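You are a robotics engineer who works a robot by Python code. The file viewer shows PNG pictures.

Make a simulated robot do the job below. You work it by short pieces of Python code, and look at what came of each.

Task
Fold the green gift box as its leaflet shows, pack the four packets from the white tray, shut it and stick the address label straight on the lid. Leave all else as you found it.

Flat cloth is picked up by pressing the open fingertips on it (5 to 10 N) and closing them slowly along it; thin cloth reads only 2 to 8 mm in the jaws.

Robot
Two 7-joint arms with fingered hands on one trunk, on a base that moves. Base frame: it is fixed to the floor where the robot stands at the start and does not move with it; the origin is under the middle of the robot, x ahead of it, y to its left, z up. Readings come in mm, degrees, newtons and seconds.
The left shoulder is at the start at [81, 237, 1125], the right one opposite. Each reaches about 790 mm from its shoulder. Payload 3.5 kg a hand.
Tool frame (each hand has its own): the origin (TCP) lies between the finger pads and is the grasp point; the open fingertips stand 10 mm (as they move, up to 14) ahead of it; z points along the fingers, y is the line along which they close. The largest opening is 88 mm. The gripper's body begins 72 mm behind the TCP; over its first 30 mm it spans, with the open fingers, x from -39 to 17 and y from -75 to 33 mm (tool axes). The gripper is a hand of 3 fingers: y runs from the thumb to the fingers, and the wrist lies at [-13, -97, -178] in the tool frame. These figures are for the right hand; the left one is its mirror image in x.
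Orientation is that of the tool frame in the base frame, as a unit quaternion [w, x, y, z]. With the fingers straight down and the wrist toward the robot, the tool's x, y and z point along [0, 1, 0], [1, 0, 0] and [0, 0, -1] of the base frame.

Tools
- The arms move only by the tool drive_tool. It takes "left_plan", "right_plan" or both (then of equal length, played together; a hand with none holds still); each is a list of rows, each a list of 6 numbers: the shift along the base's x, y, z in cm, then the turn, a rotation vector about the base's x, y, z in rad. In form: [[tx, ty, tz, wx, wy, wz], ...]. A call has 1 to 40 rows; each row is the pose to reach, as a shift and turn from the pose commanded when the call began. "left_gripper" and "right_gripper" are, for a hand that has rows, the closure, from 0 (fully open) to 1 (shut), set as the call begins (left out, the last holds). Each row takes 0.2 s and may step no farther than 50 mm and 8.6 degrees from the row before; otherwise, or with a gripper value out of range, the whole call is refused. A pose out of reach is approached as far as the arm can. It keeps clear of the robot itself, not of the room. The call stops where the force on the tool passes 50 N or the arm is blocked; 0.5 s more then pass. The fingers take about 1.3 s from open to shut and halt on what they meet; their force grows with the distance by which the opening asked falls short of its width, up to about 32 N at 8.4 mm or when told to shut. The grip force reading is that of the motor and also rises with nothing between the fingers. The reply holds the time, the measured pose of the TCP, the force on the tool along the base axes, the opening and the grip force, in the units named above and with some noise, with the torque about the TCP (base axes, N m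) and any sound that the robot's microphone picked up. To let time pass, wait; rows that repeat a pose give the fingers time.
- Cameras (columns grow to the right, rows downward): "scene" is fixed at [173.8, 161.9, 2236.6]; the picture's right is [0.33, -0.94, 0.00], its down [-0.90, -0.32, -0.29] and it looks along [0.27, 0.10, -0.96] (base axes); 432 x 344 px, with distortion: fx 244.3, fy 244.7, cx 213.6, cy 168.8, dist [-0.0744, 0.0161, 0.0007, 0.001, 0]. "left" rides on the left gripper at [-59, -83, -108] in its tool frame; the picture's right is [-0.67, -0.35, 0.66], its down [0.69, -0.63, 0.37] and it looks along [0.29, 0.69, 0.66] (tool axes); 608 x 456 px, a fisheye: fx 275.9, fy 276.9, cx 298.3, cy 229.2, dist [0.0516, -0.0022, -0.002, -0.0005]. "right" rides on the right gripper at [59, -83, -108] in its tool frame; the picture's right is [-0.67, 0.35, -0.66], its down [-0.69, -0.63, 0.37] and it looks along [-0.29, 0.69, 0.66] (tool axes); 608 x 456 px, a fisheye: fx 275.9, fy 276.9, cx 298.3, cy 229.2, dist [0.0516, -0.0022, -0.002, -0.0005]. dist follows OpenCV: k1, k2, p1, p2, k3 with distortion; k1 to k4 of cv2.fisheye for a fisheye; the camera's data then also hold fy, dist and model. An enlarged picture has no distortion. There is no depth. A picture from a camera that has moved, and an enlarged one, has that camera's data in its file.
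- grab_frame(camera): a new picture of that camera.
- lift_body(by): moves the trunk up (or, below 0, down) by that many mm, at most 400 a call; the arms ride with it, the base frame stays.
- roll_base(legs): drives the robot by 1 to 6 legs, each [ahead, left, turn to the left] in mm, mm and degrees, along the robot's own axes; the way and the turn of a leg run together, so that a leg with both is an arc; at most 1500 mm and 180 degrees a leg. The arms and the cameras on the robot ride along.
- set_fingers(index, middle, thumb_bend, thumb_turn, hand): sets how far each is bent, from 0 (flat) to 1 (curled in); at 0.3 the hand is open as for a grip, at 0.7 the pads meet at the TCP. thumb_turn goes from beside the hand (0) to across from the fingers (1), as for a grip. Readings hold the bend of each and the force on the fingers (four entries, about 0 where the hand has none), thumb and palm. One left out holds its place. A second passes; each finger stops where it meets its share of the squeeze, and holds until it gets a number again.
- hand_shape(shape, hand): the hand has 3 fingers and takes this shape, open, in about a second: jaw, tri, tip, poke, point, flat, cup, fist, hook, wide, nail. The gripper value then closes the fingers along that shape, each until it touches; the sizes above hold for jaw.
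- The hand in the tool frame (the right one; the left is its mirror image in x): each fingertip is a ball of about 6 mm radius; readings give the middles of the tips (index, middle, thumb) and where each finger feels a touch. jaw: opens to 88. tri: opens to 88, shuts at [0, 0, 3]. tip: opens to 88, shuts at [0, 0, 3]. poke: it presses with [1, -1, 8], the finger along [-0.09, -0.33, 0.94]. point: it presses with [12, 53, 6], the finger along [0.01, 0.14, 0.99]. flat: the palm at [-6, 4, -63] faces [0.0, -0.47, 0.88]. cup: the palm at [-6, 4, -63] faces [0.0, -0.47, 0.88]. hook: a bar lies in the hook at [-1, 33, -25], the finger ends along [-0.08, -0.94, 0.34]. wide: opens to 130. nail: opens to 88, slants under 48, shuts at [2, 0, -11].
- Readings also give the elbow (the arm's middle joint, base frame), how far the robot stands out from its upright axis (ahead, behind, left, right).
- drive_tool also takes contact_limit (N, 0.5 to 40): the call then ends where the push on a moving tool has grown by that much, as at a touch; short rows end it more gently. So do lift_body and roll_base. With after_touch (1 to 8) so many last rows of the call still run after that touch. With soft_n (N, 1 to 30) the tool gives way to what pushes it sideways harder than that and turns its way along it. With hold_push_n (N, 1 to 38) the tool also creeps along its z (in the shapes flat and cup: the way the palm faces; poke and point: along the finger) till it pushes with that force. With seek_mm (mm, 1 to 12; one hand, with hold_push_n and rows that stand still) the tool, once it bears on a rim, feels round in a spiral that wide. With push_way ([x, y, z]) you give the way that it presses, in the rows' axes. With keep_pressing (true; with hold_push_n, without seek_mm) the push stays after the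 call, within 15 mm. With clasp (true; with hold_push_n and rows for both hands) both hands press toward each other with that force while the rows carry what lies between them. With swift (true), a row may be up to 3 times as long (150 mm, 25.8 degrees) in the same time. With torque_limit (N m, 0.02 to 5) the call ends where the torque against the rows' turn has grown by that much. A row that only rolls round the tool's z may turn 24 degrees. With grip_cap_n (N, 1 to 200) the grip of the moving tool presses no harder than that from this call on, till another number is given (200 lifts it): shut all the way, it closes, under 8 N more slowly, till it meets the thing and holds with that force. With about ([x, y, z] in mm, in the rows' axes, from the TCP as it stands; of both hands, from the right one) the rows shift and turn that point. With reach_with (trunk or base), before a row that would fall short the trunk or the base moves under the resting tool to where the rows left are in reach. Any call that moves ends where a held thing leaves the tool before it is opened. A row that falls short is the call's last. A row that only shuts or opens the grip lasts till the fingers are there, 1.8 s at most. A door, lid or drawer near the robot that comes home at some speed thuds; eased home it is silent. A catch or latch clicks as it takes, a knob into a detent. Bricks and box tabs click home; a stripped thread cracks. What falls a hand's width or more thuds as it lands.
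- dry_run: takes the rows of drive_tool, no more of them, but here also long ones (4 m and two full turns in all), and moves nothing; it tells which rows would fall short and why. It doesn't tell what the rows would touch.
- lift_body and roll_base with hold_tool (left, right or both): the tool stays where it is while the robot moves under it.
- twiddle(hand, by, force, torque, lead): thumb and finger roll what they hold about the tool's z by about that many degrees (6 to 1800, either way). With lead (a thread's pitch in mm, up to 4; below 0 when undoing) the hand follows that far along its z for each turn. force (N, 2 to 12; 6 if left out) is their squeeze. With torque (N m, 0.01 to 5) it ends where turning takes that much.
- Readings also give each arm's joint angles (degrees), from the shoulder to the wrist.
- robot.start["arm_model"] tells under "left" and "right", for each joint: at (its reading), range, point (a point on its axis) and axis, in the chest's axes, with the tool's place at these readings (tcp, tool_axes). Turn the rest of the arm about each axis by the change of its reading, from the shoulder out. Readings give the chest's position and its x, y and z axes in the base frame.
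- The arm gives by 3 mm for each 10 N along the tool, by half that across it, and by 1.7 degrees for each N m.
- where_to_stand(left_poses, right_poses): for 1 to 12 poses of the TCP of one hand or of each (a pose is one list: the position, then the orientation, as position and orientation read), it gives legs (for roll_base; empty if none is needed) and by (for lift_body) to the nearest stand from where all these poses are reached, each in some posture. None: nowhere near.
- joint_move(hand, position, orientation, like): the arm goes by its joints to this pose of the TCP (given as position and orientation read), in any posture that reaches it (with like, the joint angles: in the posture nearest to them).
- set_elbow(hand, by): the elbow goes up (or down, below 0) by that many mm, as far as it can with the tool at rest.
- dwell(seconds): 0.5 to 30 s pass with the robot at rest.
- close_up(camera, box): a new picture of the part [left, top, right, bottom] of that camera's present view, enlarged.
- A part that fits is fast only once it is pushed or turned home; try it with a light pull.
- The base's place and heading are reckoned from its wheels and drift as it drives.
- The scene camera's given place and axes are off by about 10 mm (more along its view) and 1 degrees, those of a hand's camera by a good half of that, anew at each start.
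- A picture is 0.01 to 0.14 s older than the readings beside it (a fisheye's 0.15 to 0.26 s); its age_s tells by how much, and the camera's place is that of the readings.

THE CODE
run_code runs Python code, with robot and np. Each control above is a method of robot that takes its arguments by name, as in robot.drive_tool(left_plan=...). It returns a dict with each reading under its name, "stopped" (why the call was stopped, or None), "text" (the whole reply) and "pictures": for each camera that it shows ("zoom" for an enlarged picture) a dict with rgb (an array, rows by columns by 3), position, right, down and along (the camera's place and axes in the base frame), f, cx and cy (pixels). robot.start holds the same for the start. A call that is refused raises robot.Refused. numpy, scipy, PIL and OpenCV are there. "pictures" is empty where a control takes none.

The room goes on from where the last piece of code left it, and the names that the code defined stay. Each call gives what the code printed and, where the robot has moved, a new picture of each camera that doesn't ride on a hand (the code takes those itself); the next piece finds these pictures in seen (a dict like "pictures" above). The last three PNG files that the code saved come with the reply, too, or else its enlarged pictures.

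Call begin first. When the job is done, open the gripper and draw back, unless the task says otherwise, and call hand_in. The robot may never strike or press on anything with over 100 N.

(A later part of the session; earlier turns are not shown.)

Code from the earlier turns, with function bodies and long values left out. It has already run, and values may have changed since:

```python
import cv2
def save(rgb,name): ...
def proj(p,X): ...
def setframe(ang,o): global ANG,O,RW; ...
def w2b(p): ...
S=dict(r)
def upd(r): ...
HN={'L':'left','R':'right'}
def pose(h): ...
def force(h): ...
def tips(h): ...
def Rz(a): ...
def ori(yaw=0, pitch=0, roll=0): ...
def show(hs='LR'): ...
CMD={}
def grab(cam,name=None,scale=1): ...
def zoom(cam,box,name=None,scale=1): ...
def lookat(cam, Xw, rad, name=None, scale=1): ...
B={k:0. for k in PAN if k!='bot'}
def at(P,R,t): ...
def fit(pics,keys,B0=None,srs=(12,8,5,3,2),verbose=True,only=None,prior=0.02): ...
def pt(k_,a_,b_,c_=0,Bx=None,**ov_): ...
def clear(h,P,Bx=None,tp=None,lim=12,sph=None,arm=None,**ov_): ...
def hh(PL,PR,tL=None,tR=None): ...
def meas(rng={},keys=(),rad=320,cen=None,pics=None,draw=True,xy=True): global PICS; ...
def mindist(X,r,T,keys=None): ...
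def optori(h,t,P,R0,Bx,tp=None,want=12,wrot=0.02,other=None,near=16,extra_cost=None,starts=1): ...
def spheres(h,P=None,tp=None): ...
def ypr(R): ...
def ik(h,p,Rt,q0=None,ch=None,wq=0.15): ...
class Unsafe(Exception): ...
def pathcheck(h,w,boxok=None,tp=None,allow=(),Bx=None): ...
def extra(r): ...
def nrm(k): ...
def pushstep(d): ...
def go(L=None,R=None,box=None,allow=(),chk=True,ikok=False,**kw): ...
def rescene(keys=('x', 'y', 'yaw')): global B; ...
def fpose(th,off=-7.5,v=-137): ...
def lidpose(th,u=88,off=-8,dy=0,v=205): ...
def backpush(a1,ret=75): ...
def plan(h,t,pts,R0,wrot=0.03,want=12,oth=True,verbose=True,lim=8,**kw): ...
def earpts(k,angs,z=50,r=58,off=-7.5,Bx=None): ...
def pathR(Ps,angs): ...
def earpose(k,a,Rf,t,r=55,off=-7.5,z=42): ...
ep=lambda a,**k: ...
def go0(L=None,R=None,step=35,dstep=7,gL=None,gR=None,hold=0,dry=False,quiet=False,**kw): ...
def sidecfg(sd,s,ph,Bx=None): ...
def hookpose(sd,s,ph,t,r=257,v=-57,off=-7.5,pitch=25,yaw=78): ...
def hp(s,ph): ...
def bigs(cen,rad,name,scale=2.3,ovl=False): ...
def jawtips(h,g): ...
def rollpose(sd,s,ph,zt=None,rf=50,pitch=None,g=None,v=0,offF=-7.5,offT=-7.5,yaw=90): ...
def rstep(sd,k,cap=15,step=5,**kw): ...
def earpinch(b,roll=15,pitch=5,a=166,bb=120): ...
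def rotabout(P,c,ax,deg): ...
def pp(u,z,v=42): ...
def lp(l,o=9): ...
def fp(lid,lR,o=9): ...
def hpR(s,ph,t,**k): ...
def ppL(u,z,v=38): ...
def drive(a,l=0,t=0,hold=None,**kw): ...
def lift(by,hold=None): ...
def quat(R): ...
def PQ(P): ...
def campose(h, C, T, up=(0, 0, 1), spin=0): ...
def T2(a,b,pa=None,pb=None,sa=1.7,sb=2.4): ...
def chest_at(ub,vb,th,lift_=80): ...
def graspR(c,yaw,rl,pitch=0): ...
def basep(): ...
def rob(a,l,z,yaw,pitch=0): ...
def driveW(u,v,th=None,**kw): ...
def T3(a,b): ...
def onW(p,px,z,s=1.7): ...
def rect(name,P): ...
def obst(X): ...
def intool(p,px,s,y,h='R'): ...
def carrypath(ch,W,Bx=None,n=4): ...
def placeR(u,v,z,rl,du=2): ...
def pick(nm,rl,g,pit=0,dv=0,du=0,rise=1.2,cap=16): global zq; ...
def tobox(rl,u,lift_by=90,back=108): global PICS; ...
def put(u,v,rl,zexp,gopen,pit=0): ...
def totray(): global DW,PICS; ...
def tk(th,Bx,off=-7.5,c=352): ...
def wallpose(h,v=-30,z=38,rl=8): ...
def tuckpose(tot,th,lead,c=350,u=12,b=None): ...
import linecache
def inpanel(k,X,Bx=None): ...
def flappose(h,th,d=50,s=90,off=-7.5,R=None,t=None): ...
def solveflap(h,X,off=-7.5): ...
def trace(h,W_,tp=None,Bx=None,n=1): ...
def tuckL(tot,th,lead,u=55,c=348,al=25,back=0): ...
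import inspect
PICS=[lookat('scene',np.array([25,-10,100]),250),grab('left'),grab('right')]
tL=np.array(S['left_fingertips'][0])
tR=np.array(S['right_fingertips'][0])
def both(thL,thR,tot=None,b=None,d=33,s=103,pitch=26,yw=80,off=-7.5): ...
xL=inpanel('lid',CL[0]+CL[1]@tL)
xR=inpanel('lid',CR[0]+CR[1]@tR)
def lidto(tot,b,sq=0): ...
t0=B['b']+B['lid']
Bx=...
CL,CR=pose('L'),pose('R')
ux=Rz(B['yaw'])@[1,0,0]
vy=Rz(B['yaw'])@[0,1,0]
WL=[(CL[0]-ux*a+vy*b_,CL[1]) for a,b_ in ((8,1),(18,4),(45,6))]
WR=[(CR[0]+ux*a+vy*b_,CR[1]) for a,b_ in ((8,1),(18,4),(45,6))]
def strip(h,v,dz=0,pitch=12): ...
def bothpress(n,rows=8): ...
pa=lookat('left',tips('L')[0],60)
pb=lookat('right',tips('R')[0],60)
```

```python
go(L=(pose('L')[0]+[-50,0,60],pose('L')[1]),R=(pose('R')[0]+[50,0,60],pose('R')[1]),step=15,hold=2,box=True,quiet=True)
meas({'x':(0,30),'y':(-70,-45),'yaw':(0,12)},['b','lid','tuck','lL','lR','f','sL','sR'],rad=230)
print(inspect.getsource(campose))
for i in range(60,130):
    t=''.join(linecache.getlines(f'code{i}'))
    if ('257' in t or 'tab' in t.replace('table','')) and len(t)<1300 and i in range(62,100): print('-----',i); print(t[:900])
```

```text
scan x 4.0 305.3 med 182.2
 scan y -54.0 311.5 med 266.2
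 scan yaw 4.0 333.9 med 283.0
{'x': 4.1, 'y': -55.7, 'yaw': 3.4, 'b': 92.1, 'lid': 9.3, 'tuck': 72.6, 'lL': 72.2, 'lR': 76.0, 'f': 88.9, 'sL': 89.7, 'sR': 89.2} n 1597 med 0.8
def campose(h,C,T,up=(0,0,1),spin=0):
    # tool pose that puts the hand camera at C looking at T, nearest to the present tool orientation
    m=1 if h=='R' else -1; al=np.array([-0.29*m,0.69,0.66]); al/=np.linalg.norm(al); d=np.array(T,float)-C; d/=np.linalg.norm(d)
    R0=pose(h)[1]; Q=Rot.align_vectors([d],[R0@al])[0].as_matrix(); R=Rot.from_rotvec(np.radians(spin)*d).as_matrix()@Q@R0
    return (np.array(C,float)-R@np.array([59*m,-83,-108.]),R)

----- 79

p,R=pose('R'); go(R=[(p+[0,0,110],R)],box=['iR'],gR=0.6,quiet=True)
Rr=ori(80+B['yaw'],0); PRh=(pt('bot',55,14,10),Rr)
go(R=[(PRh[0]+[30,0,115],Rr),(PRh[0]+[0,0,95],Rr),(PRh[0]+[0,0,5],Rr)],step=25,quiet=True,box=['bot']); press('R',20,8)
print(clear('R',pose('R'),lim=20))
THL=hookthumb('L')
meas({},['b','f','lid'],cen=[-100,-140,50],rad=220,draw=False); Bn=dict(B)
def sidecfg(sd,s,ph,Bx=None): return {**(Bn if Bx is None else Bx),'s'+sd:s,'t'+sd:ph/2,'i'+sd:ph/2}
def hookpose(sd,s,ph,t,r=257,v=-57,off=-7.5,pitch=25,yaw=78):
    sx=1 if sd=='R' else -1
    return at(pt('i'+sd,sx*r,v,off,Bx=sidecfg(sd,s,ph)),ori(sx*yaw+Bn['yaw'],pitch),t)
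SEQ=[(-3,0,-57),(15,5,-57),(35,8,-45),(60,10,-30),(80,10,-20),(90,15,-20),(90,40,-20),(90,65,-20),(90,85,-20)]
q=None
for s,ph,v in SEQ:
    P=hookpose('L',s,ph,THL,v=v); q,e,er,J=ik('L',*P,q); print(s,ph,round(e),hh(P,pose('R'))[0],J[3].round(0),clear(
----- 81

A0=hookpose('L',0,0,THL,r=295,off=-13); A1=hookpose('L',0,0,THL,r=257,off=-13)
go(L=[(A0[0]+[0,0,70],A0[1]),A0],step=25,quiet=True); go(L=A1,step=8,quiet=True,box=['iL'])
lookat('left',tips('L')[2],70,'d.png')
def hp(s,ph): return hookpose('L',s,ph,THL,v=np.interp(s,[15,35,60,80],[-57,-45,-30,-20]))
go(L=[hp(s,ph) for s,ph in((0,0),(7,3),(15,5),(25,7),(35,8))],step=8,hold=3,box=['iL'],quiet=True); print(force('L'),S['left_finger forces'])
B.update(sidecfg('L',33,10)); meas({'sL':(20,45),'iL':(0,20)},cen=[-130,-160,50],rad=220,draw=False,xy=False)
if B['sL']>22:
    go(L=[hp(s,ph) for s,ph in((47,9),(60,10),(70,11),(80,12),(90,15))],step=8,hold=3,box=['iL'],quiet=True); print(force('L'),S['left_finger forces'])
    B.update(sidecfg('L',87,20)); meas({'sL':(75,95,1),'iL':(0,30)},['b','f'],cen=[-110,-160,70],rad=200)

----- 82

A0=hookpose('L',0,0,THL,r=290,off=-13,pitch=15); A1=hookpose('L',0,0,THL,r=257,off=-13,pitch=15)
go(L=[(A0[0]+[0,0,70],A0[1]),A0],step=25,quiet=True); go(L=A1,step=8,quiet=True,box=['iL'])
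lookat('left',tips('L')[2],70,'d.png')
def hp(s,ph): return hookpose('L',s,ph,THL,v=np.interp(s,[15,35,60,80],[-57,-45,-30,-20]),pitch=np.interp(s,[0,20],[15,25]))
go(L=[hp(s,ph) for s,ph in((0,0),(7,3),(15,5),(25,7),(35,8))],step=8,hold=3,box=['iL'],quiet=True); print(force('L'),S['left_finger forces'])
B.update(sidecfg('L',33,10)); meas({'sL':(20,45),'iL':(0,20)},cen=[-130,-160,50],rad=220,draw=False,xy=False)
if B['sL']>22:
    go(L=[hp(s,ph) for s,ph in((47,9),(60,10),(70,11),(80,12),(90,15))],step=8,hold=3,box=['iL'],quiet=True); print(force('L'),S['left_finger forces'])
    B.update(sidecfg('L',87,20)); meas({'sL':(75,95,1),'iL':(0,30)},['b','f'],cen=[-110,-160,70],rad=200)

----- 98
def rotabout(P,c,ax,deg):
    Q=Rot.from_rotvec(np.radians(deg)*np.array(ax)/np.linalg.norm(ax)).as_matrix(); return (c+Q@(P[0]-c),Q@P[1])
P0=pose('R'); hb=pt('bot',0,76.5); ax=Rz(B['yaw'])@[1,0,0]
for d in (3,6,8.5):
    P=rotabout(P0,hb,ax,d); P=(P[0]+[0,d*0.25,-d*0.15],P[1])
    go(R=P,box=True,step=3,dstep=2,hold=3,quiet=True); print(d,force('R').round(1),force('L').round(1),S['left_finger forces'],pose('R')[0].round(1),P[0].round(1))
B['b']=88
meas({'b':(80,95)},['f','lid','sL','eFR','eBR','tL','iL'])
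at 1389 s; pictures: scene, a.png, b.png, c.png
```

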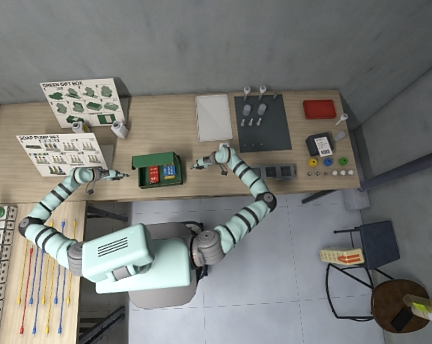

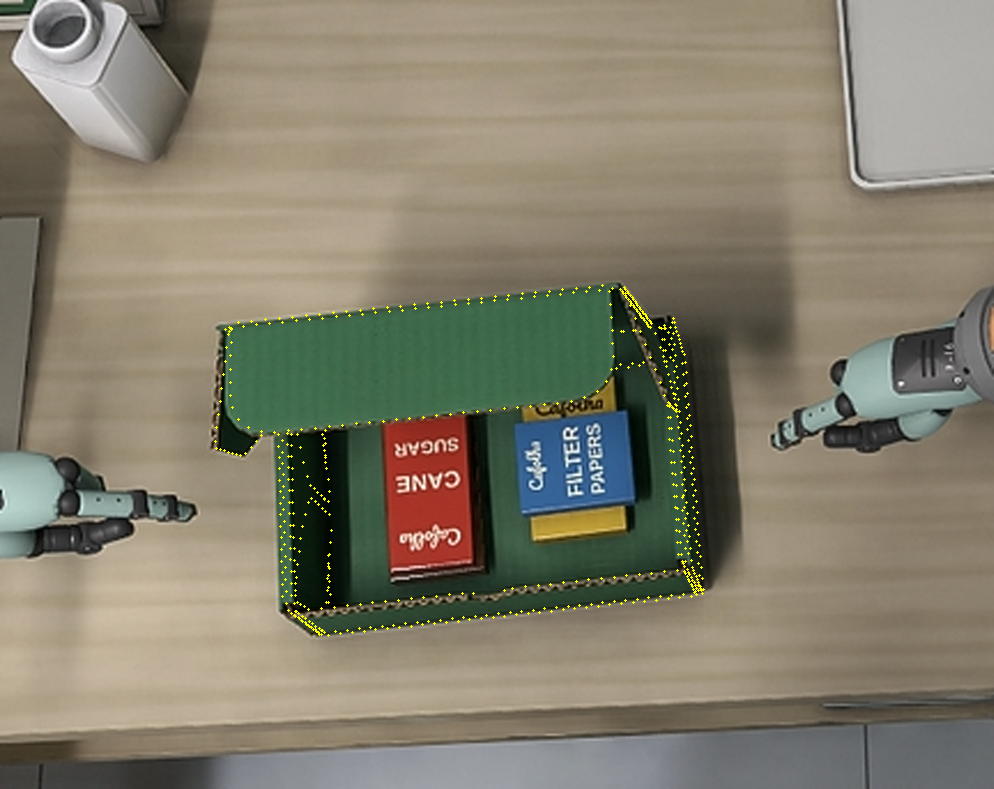

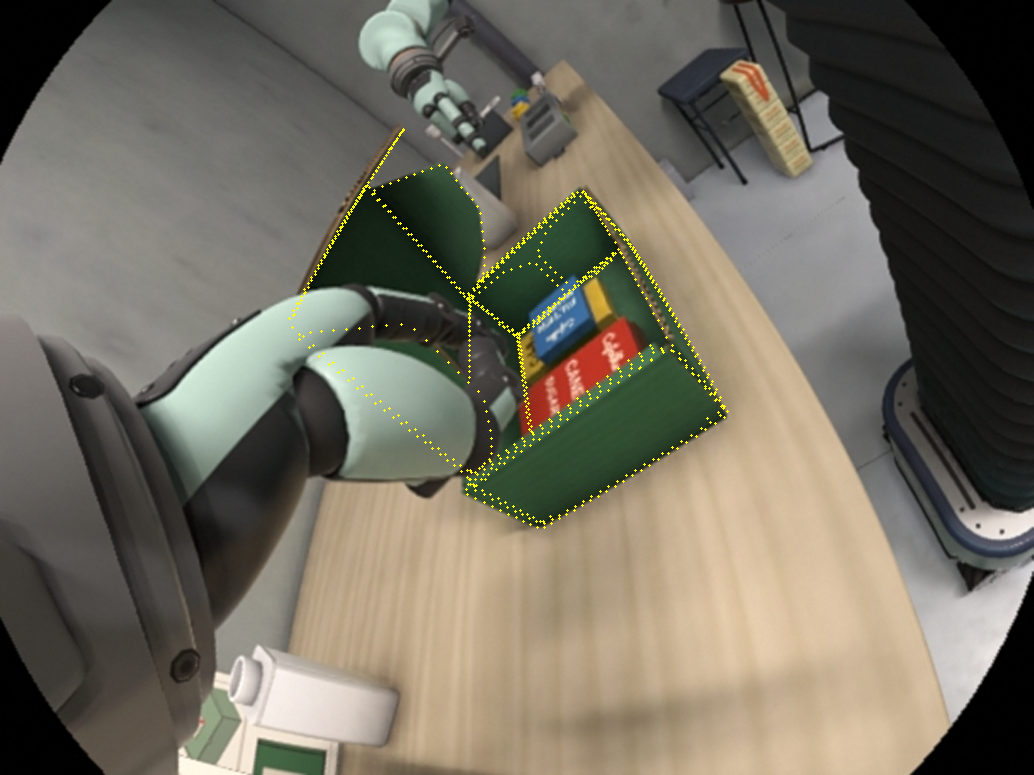

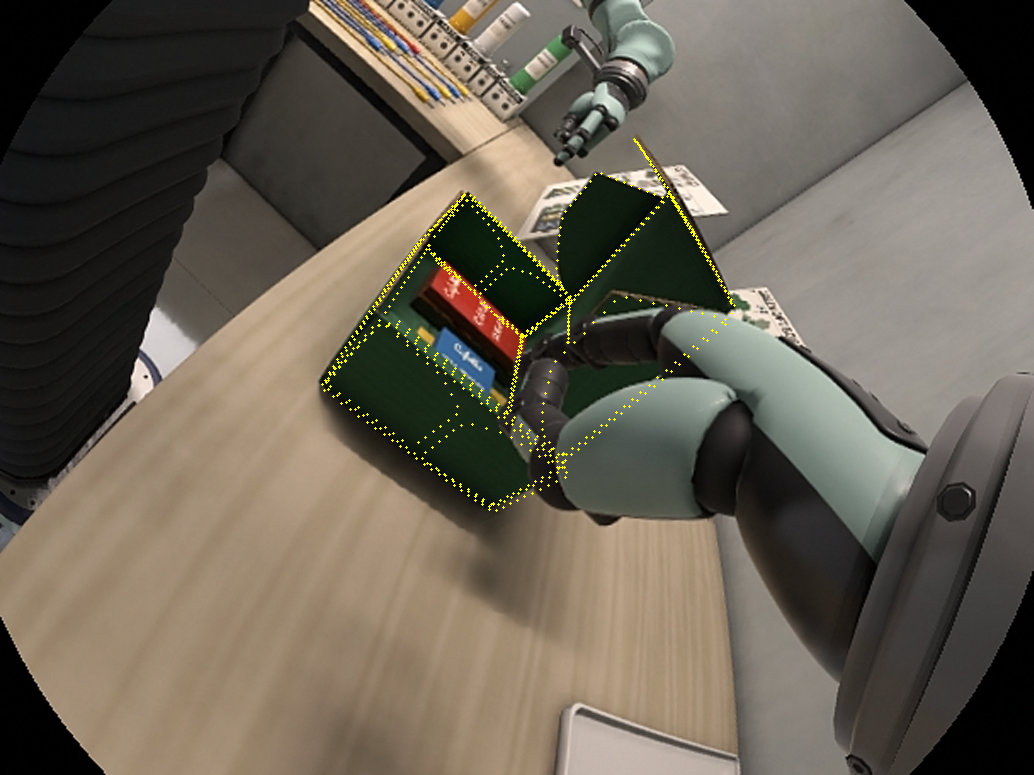

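```python
def findcam(h,Cs,T,spins=range(-120,121,20),want=25):
    out=[]; oth=pose('L' if h=='R' else 'R')
    for C in Cs:
        for sp in spins:
            P=campose(h,np.array(C,float),T,spin=sp); q,e,er,J=ik(h,*P,None)
            if e>1: continue
            c=clear(h,P,arm=J,lim=want); m=min(c.values()) if c else want
            d=hh(P,oth)[0] if h=='L' else hh(oth,P)[0]
            dq=np.abs(q-np.array(S[HN[h]+'_joint angles'])).max()
            if m>=want and d>25: out.append((dq,sp,np.round(C),P,q.round()))
    out.sort(key=lambda a:a[0]); return out
TR=pt('bot',110,-35,1.5); TLf=pt('bot',-110,-35,1.5)
o=findcam('L',[pt('bot',u,v,z) for u in (0,30) for v in (-120,-80) for z in (200,240)],TR)
for a in o[:5]: print(a[0],a[1],a[2],a[3][0].round(),a[4])
o2=findcam('R',[pt('bot',u,v,z) for u in (0,-30) for v in (-120,-80) for z in (200,240)],TLf)
for a in o2[:5]: print(a[0],a[1],a[2],a[3][0].round(),a[4])
```

```text
93.06771208204285 -80 [  11. -175.  242.] [  58. -150.  103.] [  87.   37. -115.  106.   17.  -16.  162.]
91.31707239685021 80 [  11. -175.  242.] [ -37. -155.  103.] [  90.   33. -118.  103.   15.  -10.  160.]
at 1389 s; pictures: none, as the robot has not moved
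```

```python
def camof(h,P): m=1 if h=='R' else -1; return P[0]+P[1]@np.array([59*m,-83,-108.]), P[1]@np.array([-0.29*m,0.69,0.66])
for h,T,sx in (('L',TR,-1),('R',TLf,1)):
    print(h,camof(h,pose(h))[0].round())
    for yw,pi_,rl in ((50,-25,0),(30,-25,0),(40,-10,0),(60,-20,0)):
        R=ori(sx*yw,pi_,rl); m=1 if h=='R' else -1
        C=pt('bot',sx*20,-125,290); P=(C-R@np.array([59*m,-83,-108.]),R); al_=camof(h,P)[1]
        q,e,er,J=ik(h,*P,None); print('  ',yw,pi_,P[0].round(),round(np.degrees(np.arccos(al_@(T-C)/np.linalg.norm(T-C)))),q.round(),round(e),clear(h,P,arm=J,lim=40))
```

```text
L [-280. -188.  233.]
   50 -25 [ -24. -117.  159.] 20 [ 127.   16. -143.  101.  -32.   17.  171.] 0 {'tuck:palm': -9, 'tuck:ix': 13, 'tuck:mid': 13, 'tuck:thb': 22, 'tuck:midT': 26, 'tuck:th': 38}
   30 -25 [ -45. -127.  159.] 28 [ 127.   20. -146.  102.  -18.   17.  171.] 6 {'tuck:palm': -6, 'tuck:ix': 11, 'tuck:mid': 13, 'tuck:thb': 25, 'tuck:midT': 30}
   40 -10 [-13. -95. 171.] 24 [ 130.   18. -146.  108.    1.   -7.  159.] 0 {'tuck:ix': -8, 'tuck:mid': -8, 'tuck:palm': -2, 'tuck:midT': 6, 'tuck:thb': 14, 'tuck:th': 19, 'tuck:thT': 28, 'lid:mid': 38}
   60 -20 [  -2. -110.  162.] 14 [  70.   34.  -69.  100. -135.   88.  171.] 0 {'tuck:palm': -9, 'tuck:mid': 6, 'tuck:ix': 10, 'tuck:midT': 21, 'tuck:thb': 22, 'tuck:th': 35}
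R [ 335. -141.  233.]
   50 -25 [  47. -115.  159.] 23 [ 128.   14. -144.  100.  -26.   17.  171.] 0 {'tuck:palm': -9, 'tuck:ix': 12, 'tuck:mid': 13, 'tuck:thb': 22, 'tuck:midT': 26, 'tuck:th': 38}
   30 -25 [  68. -124.  159.] 31 [ 127.   19. -146.  102.  -14.   17.  171.] 7 {'tuck:palm': -3, 'tuck:ix': 11, 'tuck:mid': 13, 'tuck:thb': 27, 'tuck:midT': 34}
   40 -10 [ 36. -93. 171.] 27 [ 131.   16. -146.  108.   11.   -7.  154.] 0 {'tuck:ix': -8, 'tuck:mid': -8, 'tuck:palm': -1, 'tuck:midT': 7, 'tuck:thb': 13, 'tuck:th': 19, 'tuck:thT': 27, 'lid:mid': 37}
   60 -20 [  25. -108.  162.] 17 [ 125.   18. -139.   99.  -38.   15.  171.] 0 {'tuck:palm': -12, 'tuck:mid': 5, 'tuck:ix': 6, 'tuck:midT': 20, 'tuck:thb': 20, 'tuck:th': 32}
at 1389 s; pictures: none, as the robot has not moved
```

```python
B.update(fit(PICS[1:],['x','y','yaw'],srs=(4,3,2),prior=0.1))
def strip(h,v,dz=0,pitch=4,u=115.2):
    sx=1 if h=='R' else -1
    return at(pt('bot',sx*u,v,76+6.5+dz),ori(B['yaw']+sx*80,pitch),np.array(S[HN[h]+'_fingertips'][0]))
def striptest(h,v,Ns=(3,7,12),**k):
    go(**{h:strip(h,v,15,**k)},step=15,hold=1,box=True,quiet=True); go(**{h:strip(h,v,1,**k)},step=8,hold=2,box=True,quiet=True)
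    for n in Ns:
        r=upd(robot.drive_tool(**{HN[h]+'_plan':[[0]*6]*5},hold_push_n=n,push_way=[0,0,-1])); CMD.pop(h,None); extra(r)
        x=inpanel('bot',tips(h)[0]); print(h,v,n,x.round(1),force(h).round(1))
        if x[2]<76: break
    p=pose(h); go(**{h:(p[0]+[0,0,20],p[1])},step=6,hold=2,box=True,quiet=True); print('released')
striptest('R',-20); striptest('R',-20)
```

```text
{'x': 4.3, 'y': -55.7, 'yaw': 3.3} n 1060 med 0.81
R -20 3 [113.8 -18.6  81. ] [0.8 0.7 1.4]
R -20 7 [112.4 -19.3  77.8] [0.6 0.3 6.7]
R -20 12 [111.6 -19.2  78.7] [ 1.6 -0.  11.9]
released
R -20 3 [113.7 -21.9  78.8] [-0.2  0.5  0.9]
R -20 7 [113.  -21.8  79.5] [0.5 1.1 6.9]
R -20 12 [112.6 -22.2  78.4] [ 2.8 -0.7 13.1]
released
at 1404 s; pictures: scene
```

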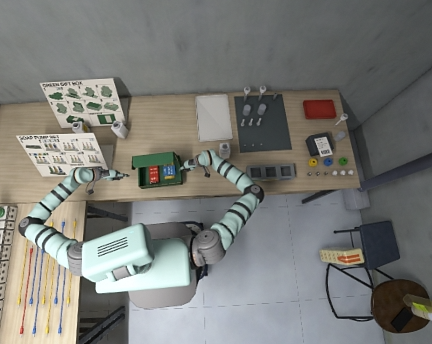

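```python
meas({},['b','lid'],rad=230,draw=False); B.update(fit(PICS[1:],['x','y','yaw'],srs=(4,3,2),prior=0.1))
striptest('L',-20,u=116); striptest('L',-20,u=116)
meas({},['b','lid','f','sL','sR'],rad=200)
```

```text
{'x': 3.5, 'y': -55.8, 'yaw': 3.0, 'b': 91.9, 'lid': 9.2} n 1589 med 0.82
{'x': 3.7, 'y': -55.9, 'yaw': 2.7} n 1075 med 0.77
L -20 3 [-112.5  -17.2   79.2] [ 0.3 -0.1  1.4]
L -20 7 [-109.4  -17.7   76.1] [1.5 0.4 2.9]
L -20 12 [-114.5  -14.9   61.6] [ 2.2 -0.7  1.8]
released
L -20 3 [-115.8  -22.1   77.2] [-0.7 -0.  -1.2]
L -20 7 [-116.2  -20.8   67.6] [ 0.3 -0.2 -0.5]
released
{'x': -1.9, 'y': -57.7, 'yaw': 2.1, 'b': 93.5, 'lid': 7.3, 'f': 88.0, 'sL': 86.5, 'sR': 86.9} n 1513 med 0.74
at 1418 s; pictures: scene, a.png, b.png, c.png
```

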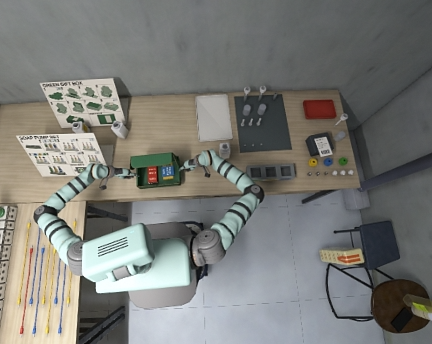

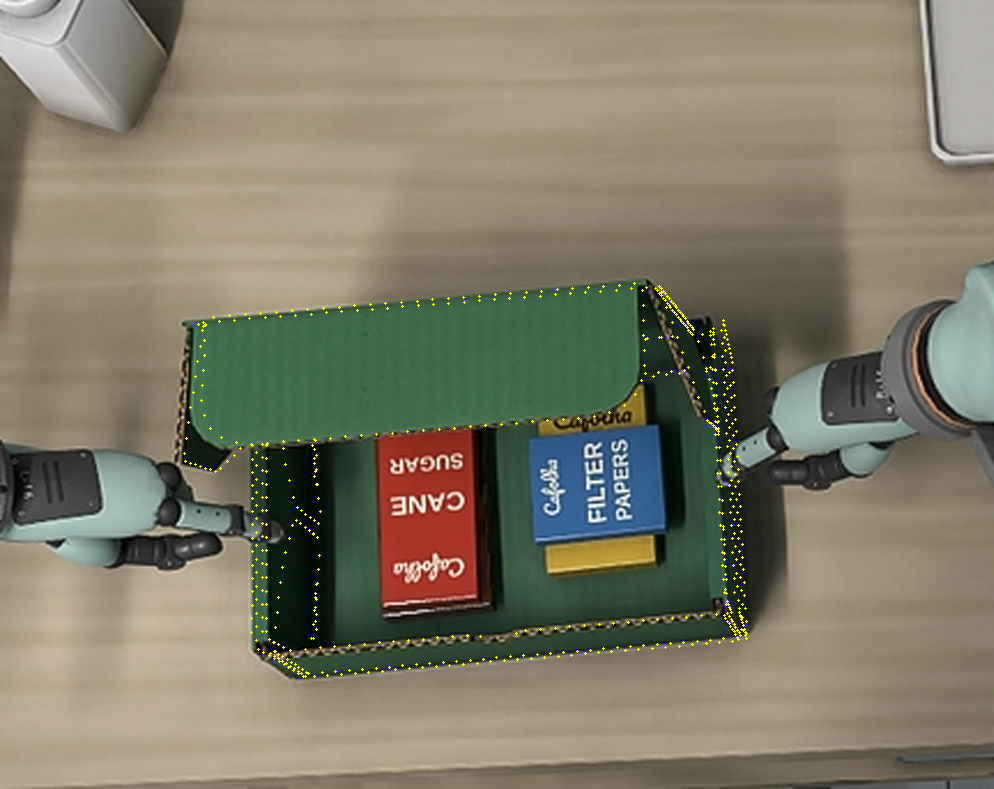

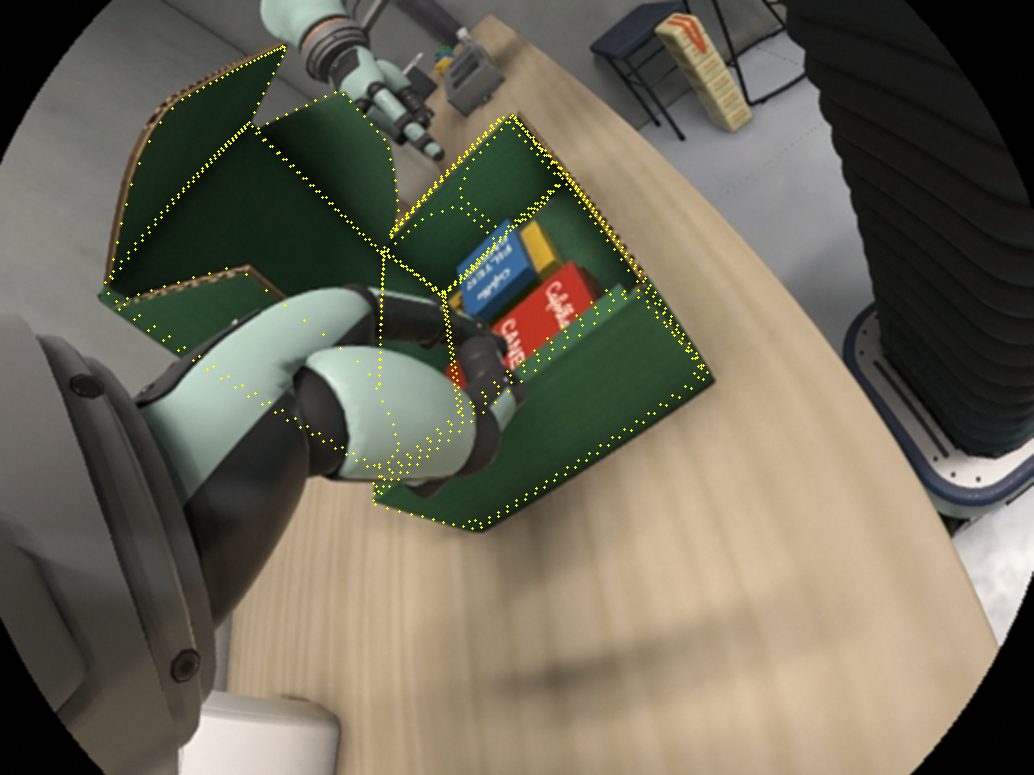

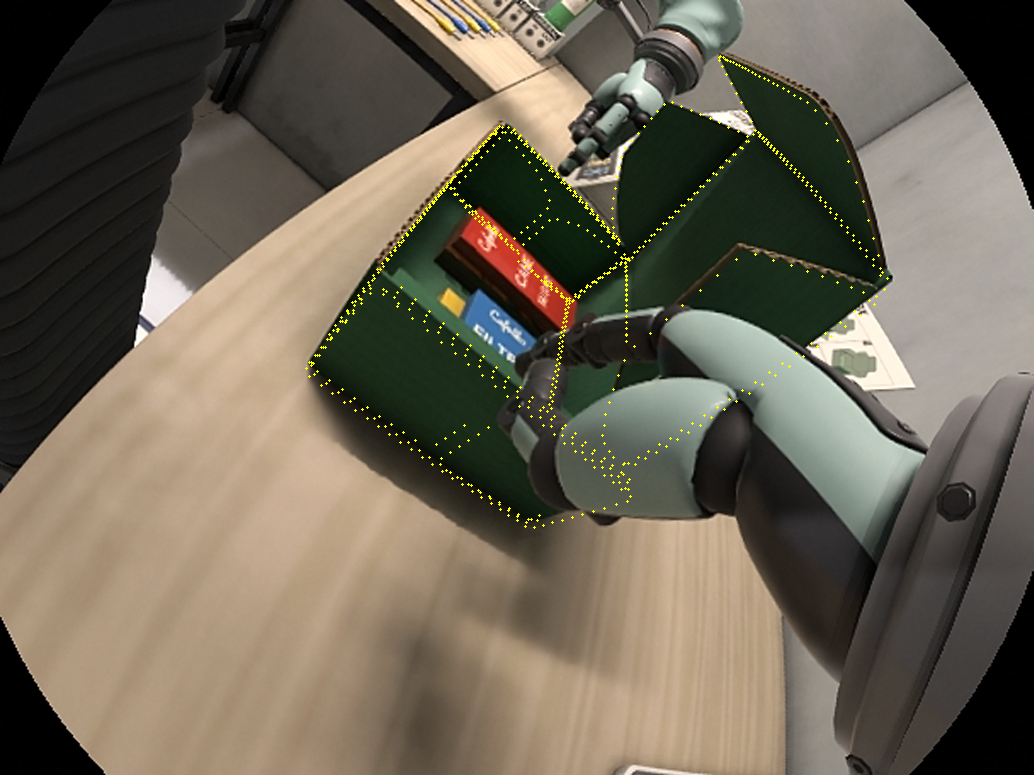

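```python
B['sL']=89;B['sR']=89
meas({'x':(-16,4,1),'yaw':(-2,5,1)},['b','lid'],rad=200,draw=False); B.update(fit(PICS[1:],['x','y','yaw'],srs=(4,3,2),prior=0.1))
striptest('L',-20,u=119.5,Ns=(3,7,12))
pa=lookat('right',pt('bot',-114,-20,75),70); save(pa['rgb'],'a.png')
pa=lookat('left',pt('bot',-114,-50,75),70); save(pa['rgb'],'b.png')
pa=lookat('scene',pt('bot',-100,-20,50),110); save(pa['rgb'],'c.png',2)
```

```text
scan x -6.0 364.6 med 299.2
 scan yaw 2.0 365.3 med 305.2
{'x': -5.2, 'y': -58.3, 'yaw': 1.8, 'b': 92.6, 'lid': 8.4} n 1646 med 0.81
{'x': -6.1, 'y': -58.5, 'yaw': 1.5} n 1173 med 0.75
L -20 3 [-119.   -19.5   79.8] [-2.  -0.9  1.8]
  > heard: click, click
L -20 7 [-117.   -20.8   79.1] [-2.  -1.1  5.4]
L -20 12 [-118.1  -20.8   77.9] [-3.  -0.  12.6]
released
Traceback (most recent call last):
  File "code222", line 6, in <module>
    pa=lookat('scene',pt('bot',-100,-20,50),110); save(pa['rgb'],'c.png',2)
                                                  ~~~~^^^^^^^^^^^^^^^^^^^^^
TypeError: save() takes 2 positional arguments but 3 were given
at 1425 s; pictures: scene, a.png, b.png
```

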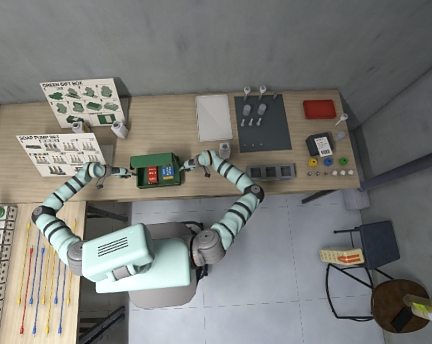

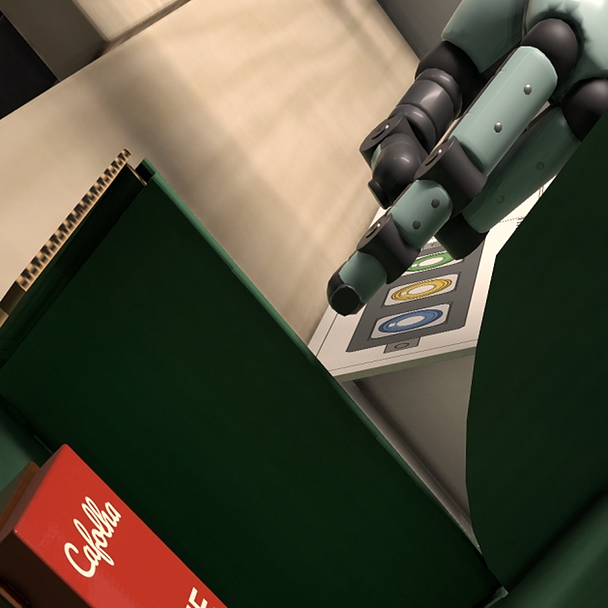

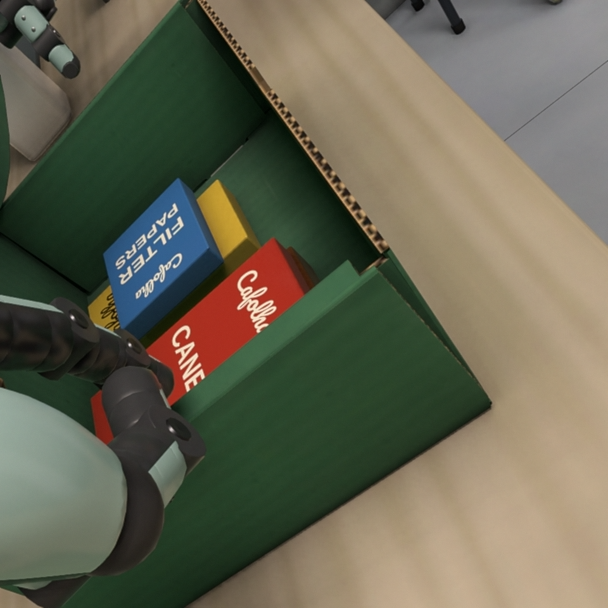

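```python
upd(robot.dwell(seconds=2))
meas({'x':(-16,4,1)},['b','lid'],rad=200,draw=False); B.update(fit(PICS[1:],['x','y','yaw'],srs=(4,3,2),prior=0.1))
striptest('L',-20,u=119,Ns=(2,4,7,12))
def bright(p,name,g=0.55,k=1):
    save((255*np.clip(k*p['rgb']/255.,0,1)**g).astype(np.uint8),name)
pa=lookat('right',pt('bot',-110,-45,2),40); bright(pa,'a.png',k=2)
pa=lookat('left',pt('bot',110,-40,2),40); bright(pa,'b.png',k=1.5)
```

```text
scan x -6.0 345.7 med 296.3
{'x': -4.9, 'y': -57.4, 'yaw': 2.2, 'b': 93.7, 'lid': 6.8} n 1660 med 0.76
{'x': -5.2, 'y': -57.4, 'yaw': 2.1} n 1141 med 0.73
L -20 2 [-121.   -20.2   79.4] [ 0.6 -0.2 -0.3]
L -20 4 [-119.5  -20.4   78.8] [-1.  -0.3  2.7]
L -20 7 [-119.5  -20.2   78.5] [-1.3 -1.3  6.9]
  > heard: click, click
L -20 12 [-118.6  -17.5   79.9] [-3.5 -0.2 13.1]
released
at 1436 s; pictures: scene, a.png, b.png
```

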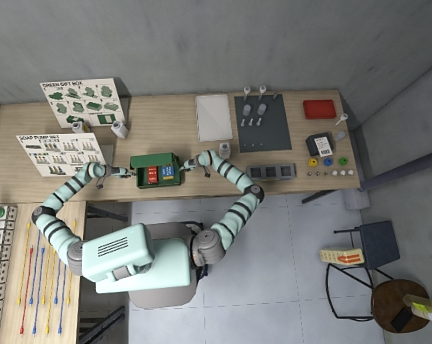

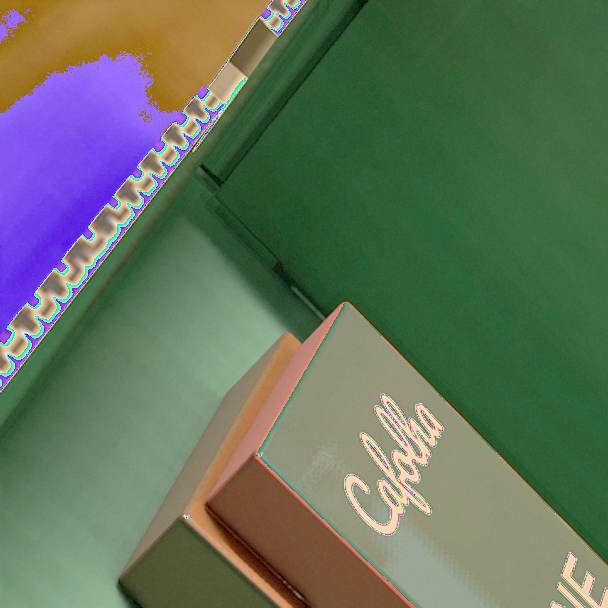

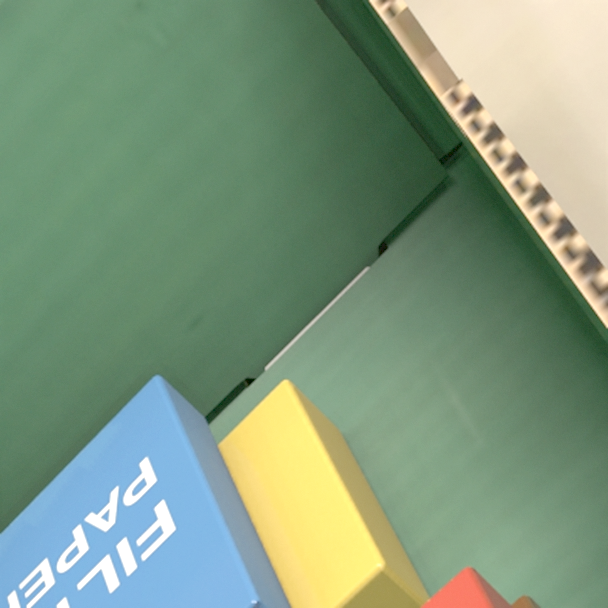

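```python
def bright(p,name=None,g=0.6,k=1):
    im=(255*np.clip(k*p['rgb'].astype(float)/255.,0,1)**g).astype(np.uint8)
    if name: save(im,name)
    return im
Tt=pt('bot',-110,-40,1.5)
for P in [(np.array([60,-140,180.]),ori(80,-10)),(np.array([40,-140,165.]),ori(85,-10)),(np.array([70,-125,150.]),ori(90,-12))]:
    q,e,er,J=ik('R',*P,None); C,al_=camof('R',P); print(C.round(),np.linalg.norm(C-Tt).round(),round(np.degrees(np.arccos(al_@(Tt-C)/np.linalg.norm(Tt-C)))),q.round(),round(e),clear('R',P,arm=J,lim=40),hh(pose('L'),P))
```

```text
[ 112. -209.  301.] 389.0 8 [  66.   47.  -67.  114. -124.   74.  159.] 0 {'tuck:mid': 35, 'tuck:palm': 36} (145, np.str_('ix'), np.str_('ixT'))
[  98. -204.  286.] 368.0 5 [  67.   43.  -70.  110. -123.   73.  155.] 0 {'tuck:palm': 34, 'tuck:mid': 37} (126, np.str_('ix'), np.str_('ixT'))
[ 129. -184.  273.] 372.0 9 [  68.   45.  -72.  106. -117.   71.  144.] 0 {'tuck:palm': 20, 'tuck:mid': 32} (144, np.str_('ix'), np.str_('ix'))
at 1436 s; pictures: none, as the robot has not moved
```

```python
PV=(np.array([40,-142,165.]),ori(85,-10))
go(R=[(np.array([170,-140,150.]),ori(85,0)),PV],step=15,hold=3,quiet=True)
p0=grab('right'); uv=proj(p0,w2b(pt('bot',-112,-35,35)))[0]; BOXZ=[int(uv[0]-50),int(uv[1]-50),int(uv[0]+50),int(uv[1]+50)]
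def shot(): return zoom('right',BOXZ,None,1)
za=shot()
go(L=strip('L',-10,15,u=119),step=15,hold=1,box=True,quiet=True); go(L=strip('L',-10,1,u=119),step=8,hold=2,box=True,quiet=True)
for n in (4,8,12):
    r=upd(robot.drive_tool(left_plan=[[0]*6]*5,hold_push_n=n,push_way=[0,0,-1])); CMD.pop('L',None); extra(r); print(n,inpanel('bot',tips('L')[0]).round(1),force('L'))
zb=shot()
p=pose('L'); go(L=(p[0]+[0,0,20],p[1]),step=6,hold=4,box=True,quiet=True)
zc=shot()
for z,n in ((za,'a.png'),(zb,'b.png'),(zc,'c.png')):
    save(cv2.resize(bright(z,k=2.2),None,fx=1.6,fy=1.6,interpolation=cv2.INTER_CUBIC),n)
```

```text
4 [-120.2  -10.5   77.9] [-0.93 -0.15  4.2 ]
  > heard: click, click
8 [-118.8  -10.7   78.1] [-4.02 -0.27  8.3 ]
12 [-117.3   -9.7   78.5] [-3.72 -0.61 11.4 ]
at 1448 s; pictures: scene, a.png, b.png, c.png
```

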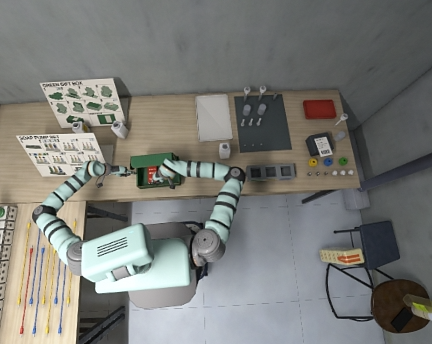

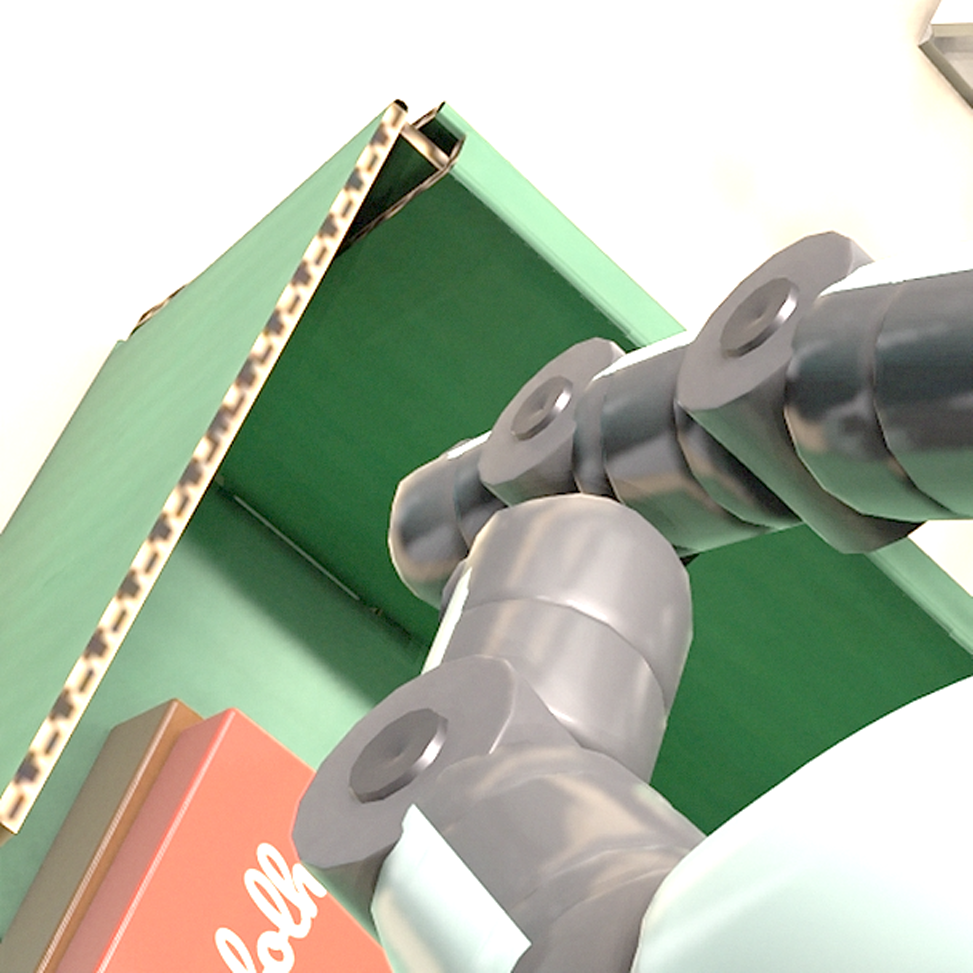

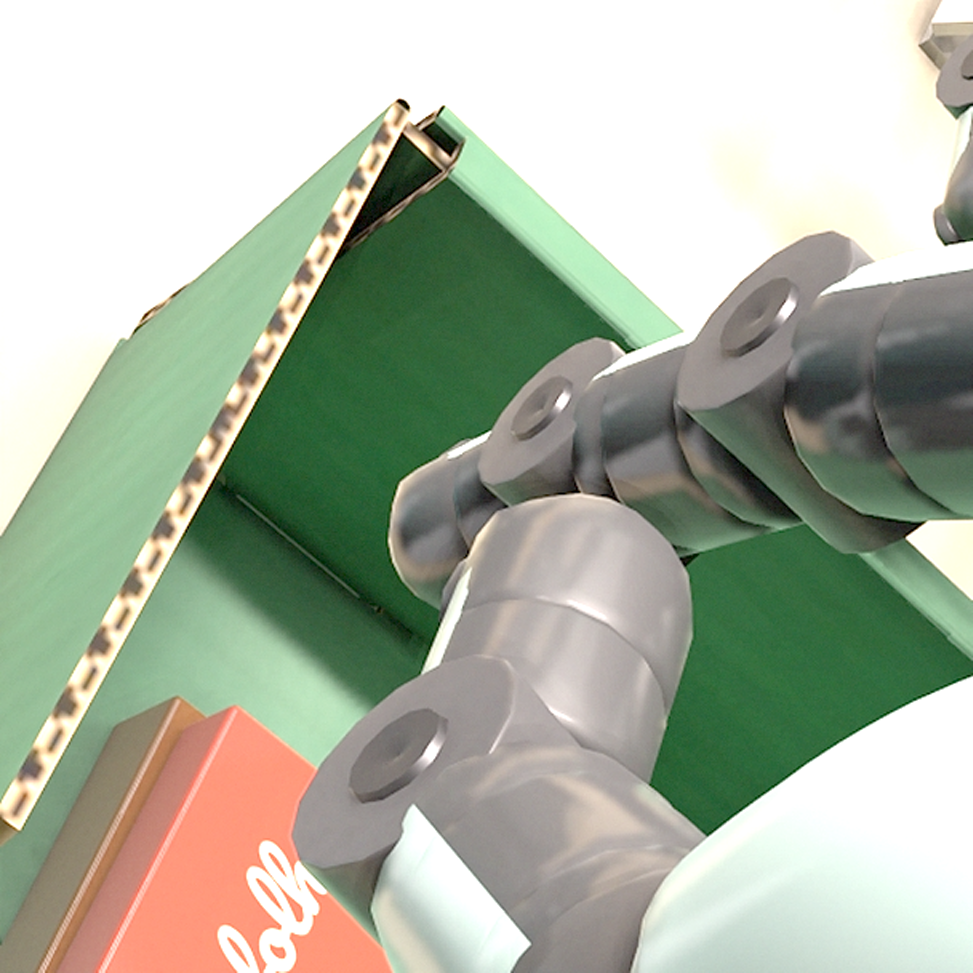

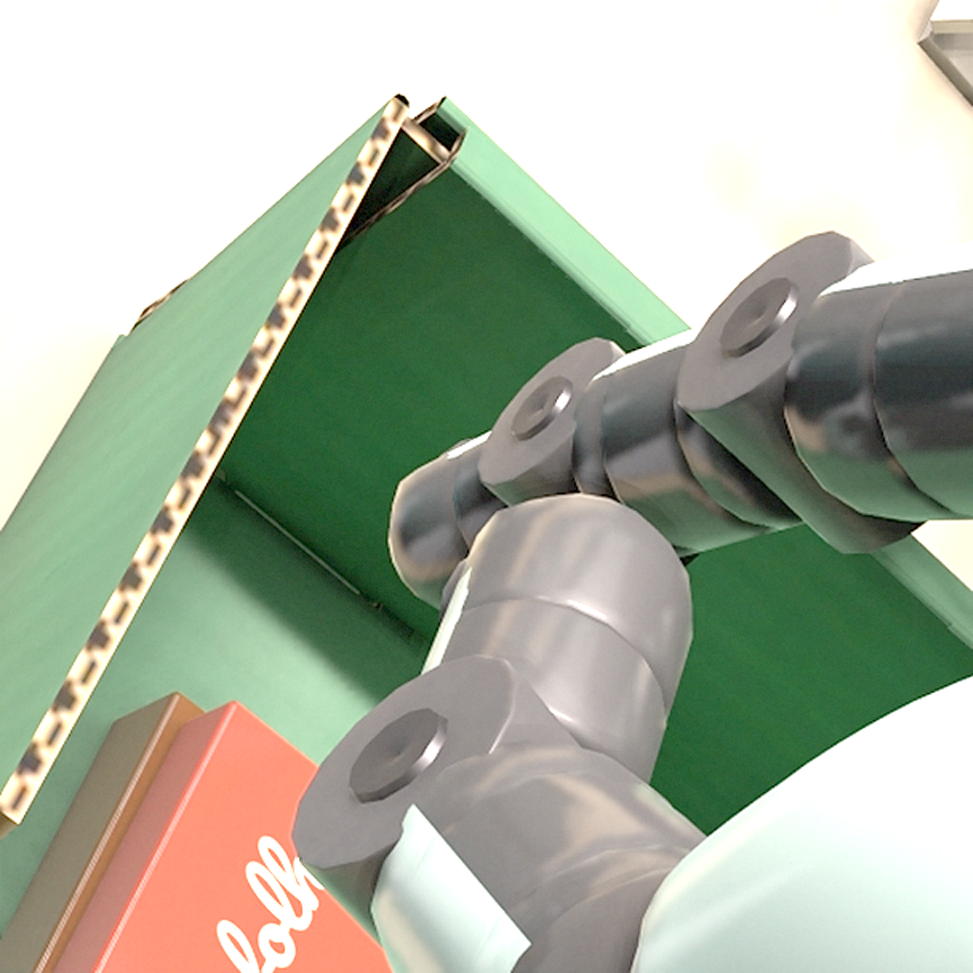

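```python
go(R=[(np.array([170,-140,150.]),ori(85,0)),(np.array([215,-80,100.]),ori(82,20))],L=(np.array([-225,-85,100.]),ori(-78,20)),step=15,hold=2,quiet=True)
meas({'x':(-16,4,1)},['b','lid','f','sL','sR'],rad=200,draw=False); B.update(fit(PICS[1:],['x','y','yaw'],srs=(4,3,2),prior=0.1))
def side(h,u,v=-5,z=64,pitch=25):
    sx=1 if h=='R' else -1
    return at(pt('bot',sx*u,v,z),ori(B['yaw']+sx*80,pitch),np.array(S[HN[h]+'_fingertips'][0]))
go(L=side('L',135),R=side('R',135),step=10,hold=2,box=True,quiet=True)
for u in (129,127.5,126,125,124,123,122,121,120):
    go(L=side('L',u),R=side('R',u),step=3,hold=3,box=True,quiet=True)
    fl=RW.T@np.array(S['left_mean force']); fr=RW.T@np.array(S['right_mean force'])
    print(u,fl.round(1),fr.round(1),[inpanel('bot',tips(h)[0]).round(1)[0] for h in 'LR'])
    if fr[0]-fl[0]>14: break
go(L=side('L',135),R=side('R',135),step=5,hold=2,box=True,quiet=True)
```

```text
scan x -6.0 363.1 med 320.0
{'x': -3.7, 'y': -58.9, 'yaw': 2.1, 'b': 92.7, 'lid': 8.0, 'f': 88.7, 'sL': 88.1, 'sR': 90.8} n 1636 med 0.74
{'x': -4.4, 'y': -59.5, 'yaw': 1.8} n 1099 med 0.67
129 [ 0.1 -0.1 -0.2] [-0.2 -0.  -0.1] [np.float64(-128.8), np.float64(129.3)]
127.5 [ 0.2 -0.1 -0. ] [ 0.1  0.2 -0.1] [np.float64(-128.3), np.float64(127.3)]
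126 [-1.1 -0.3 -0.6] [ 1.1 -0.2  0.6] [np.float64(-127.6), np.float64(126.3)]
125 [-4.5 -0.2 -0.7] [ 4.   0.4 -0.1] [np.float64(-125.8), np.float64(125.7)]
124 [-8.2  0.2  1.3] [ 8.7 -0.2 -0.8] [np.float64(-127.8), np.float64(123.2)]
at 1462 s; pictures: scene, 2000_zoom.png
```

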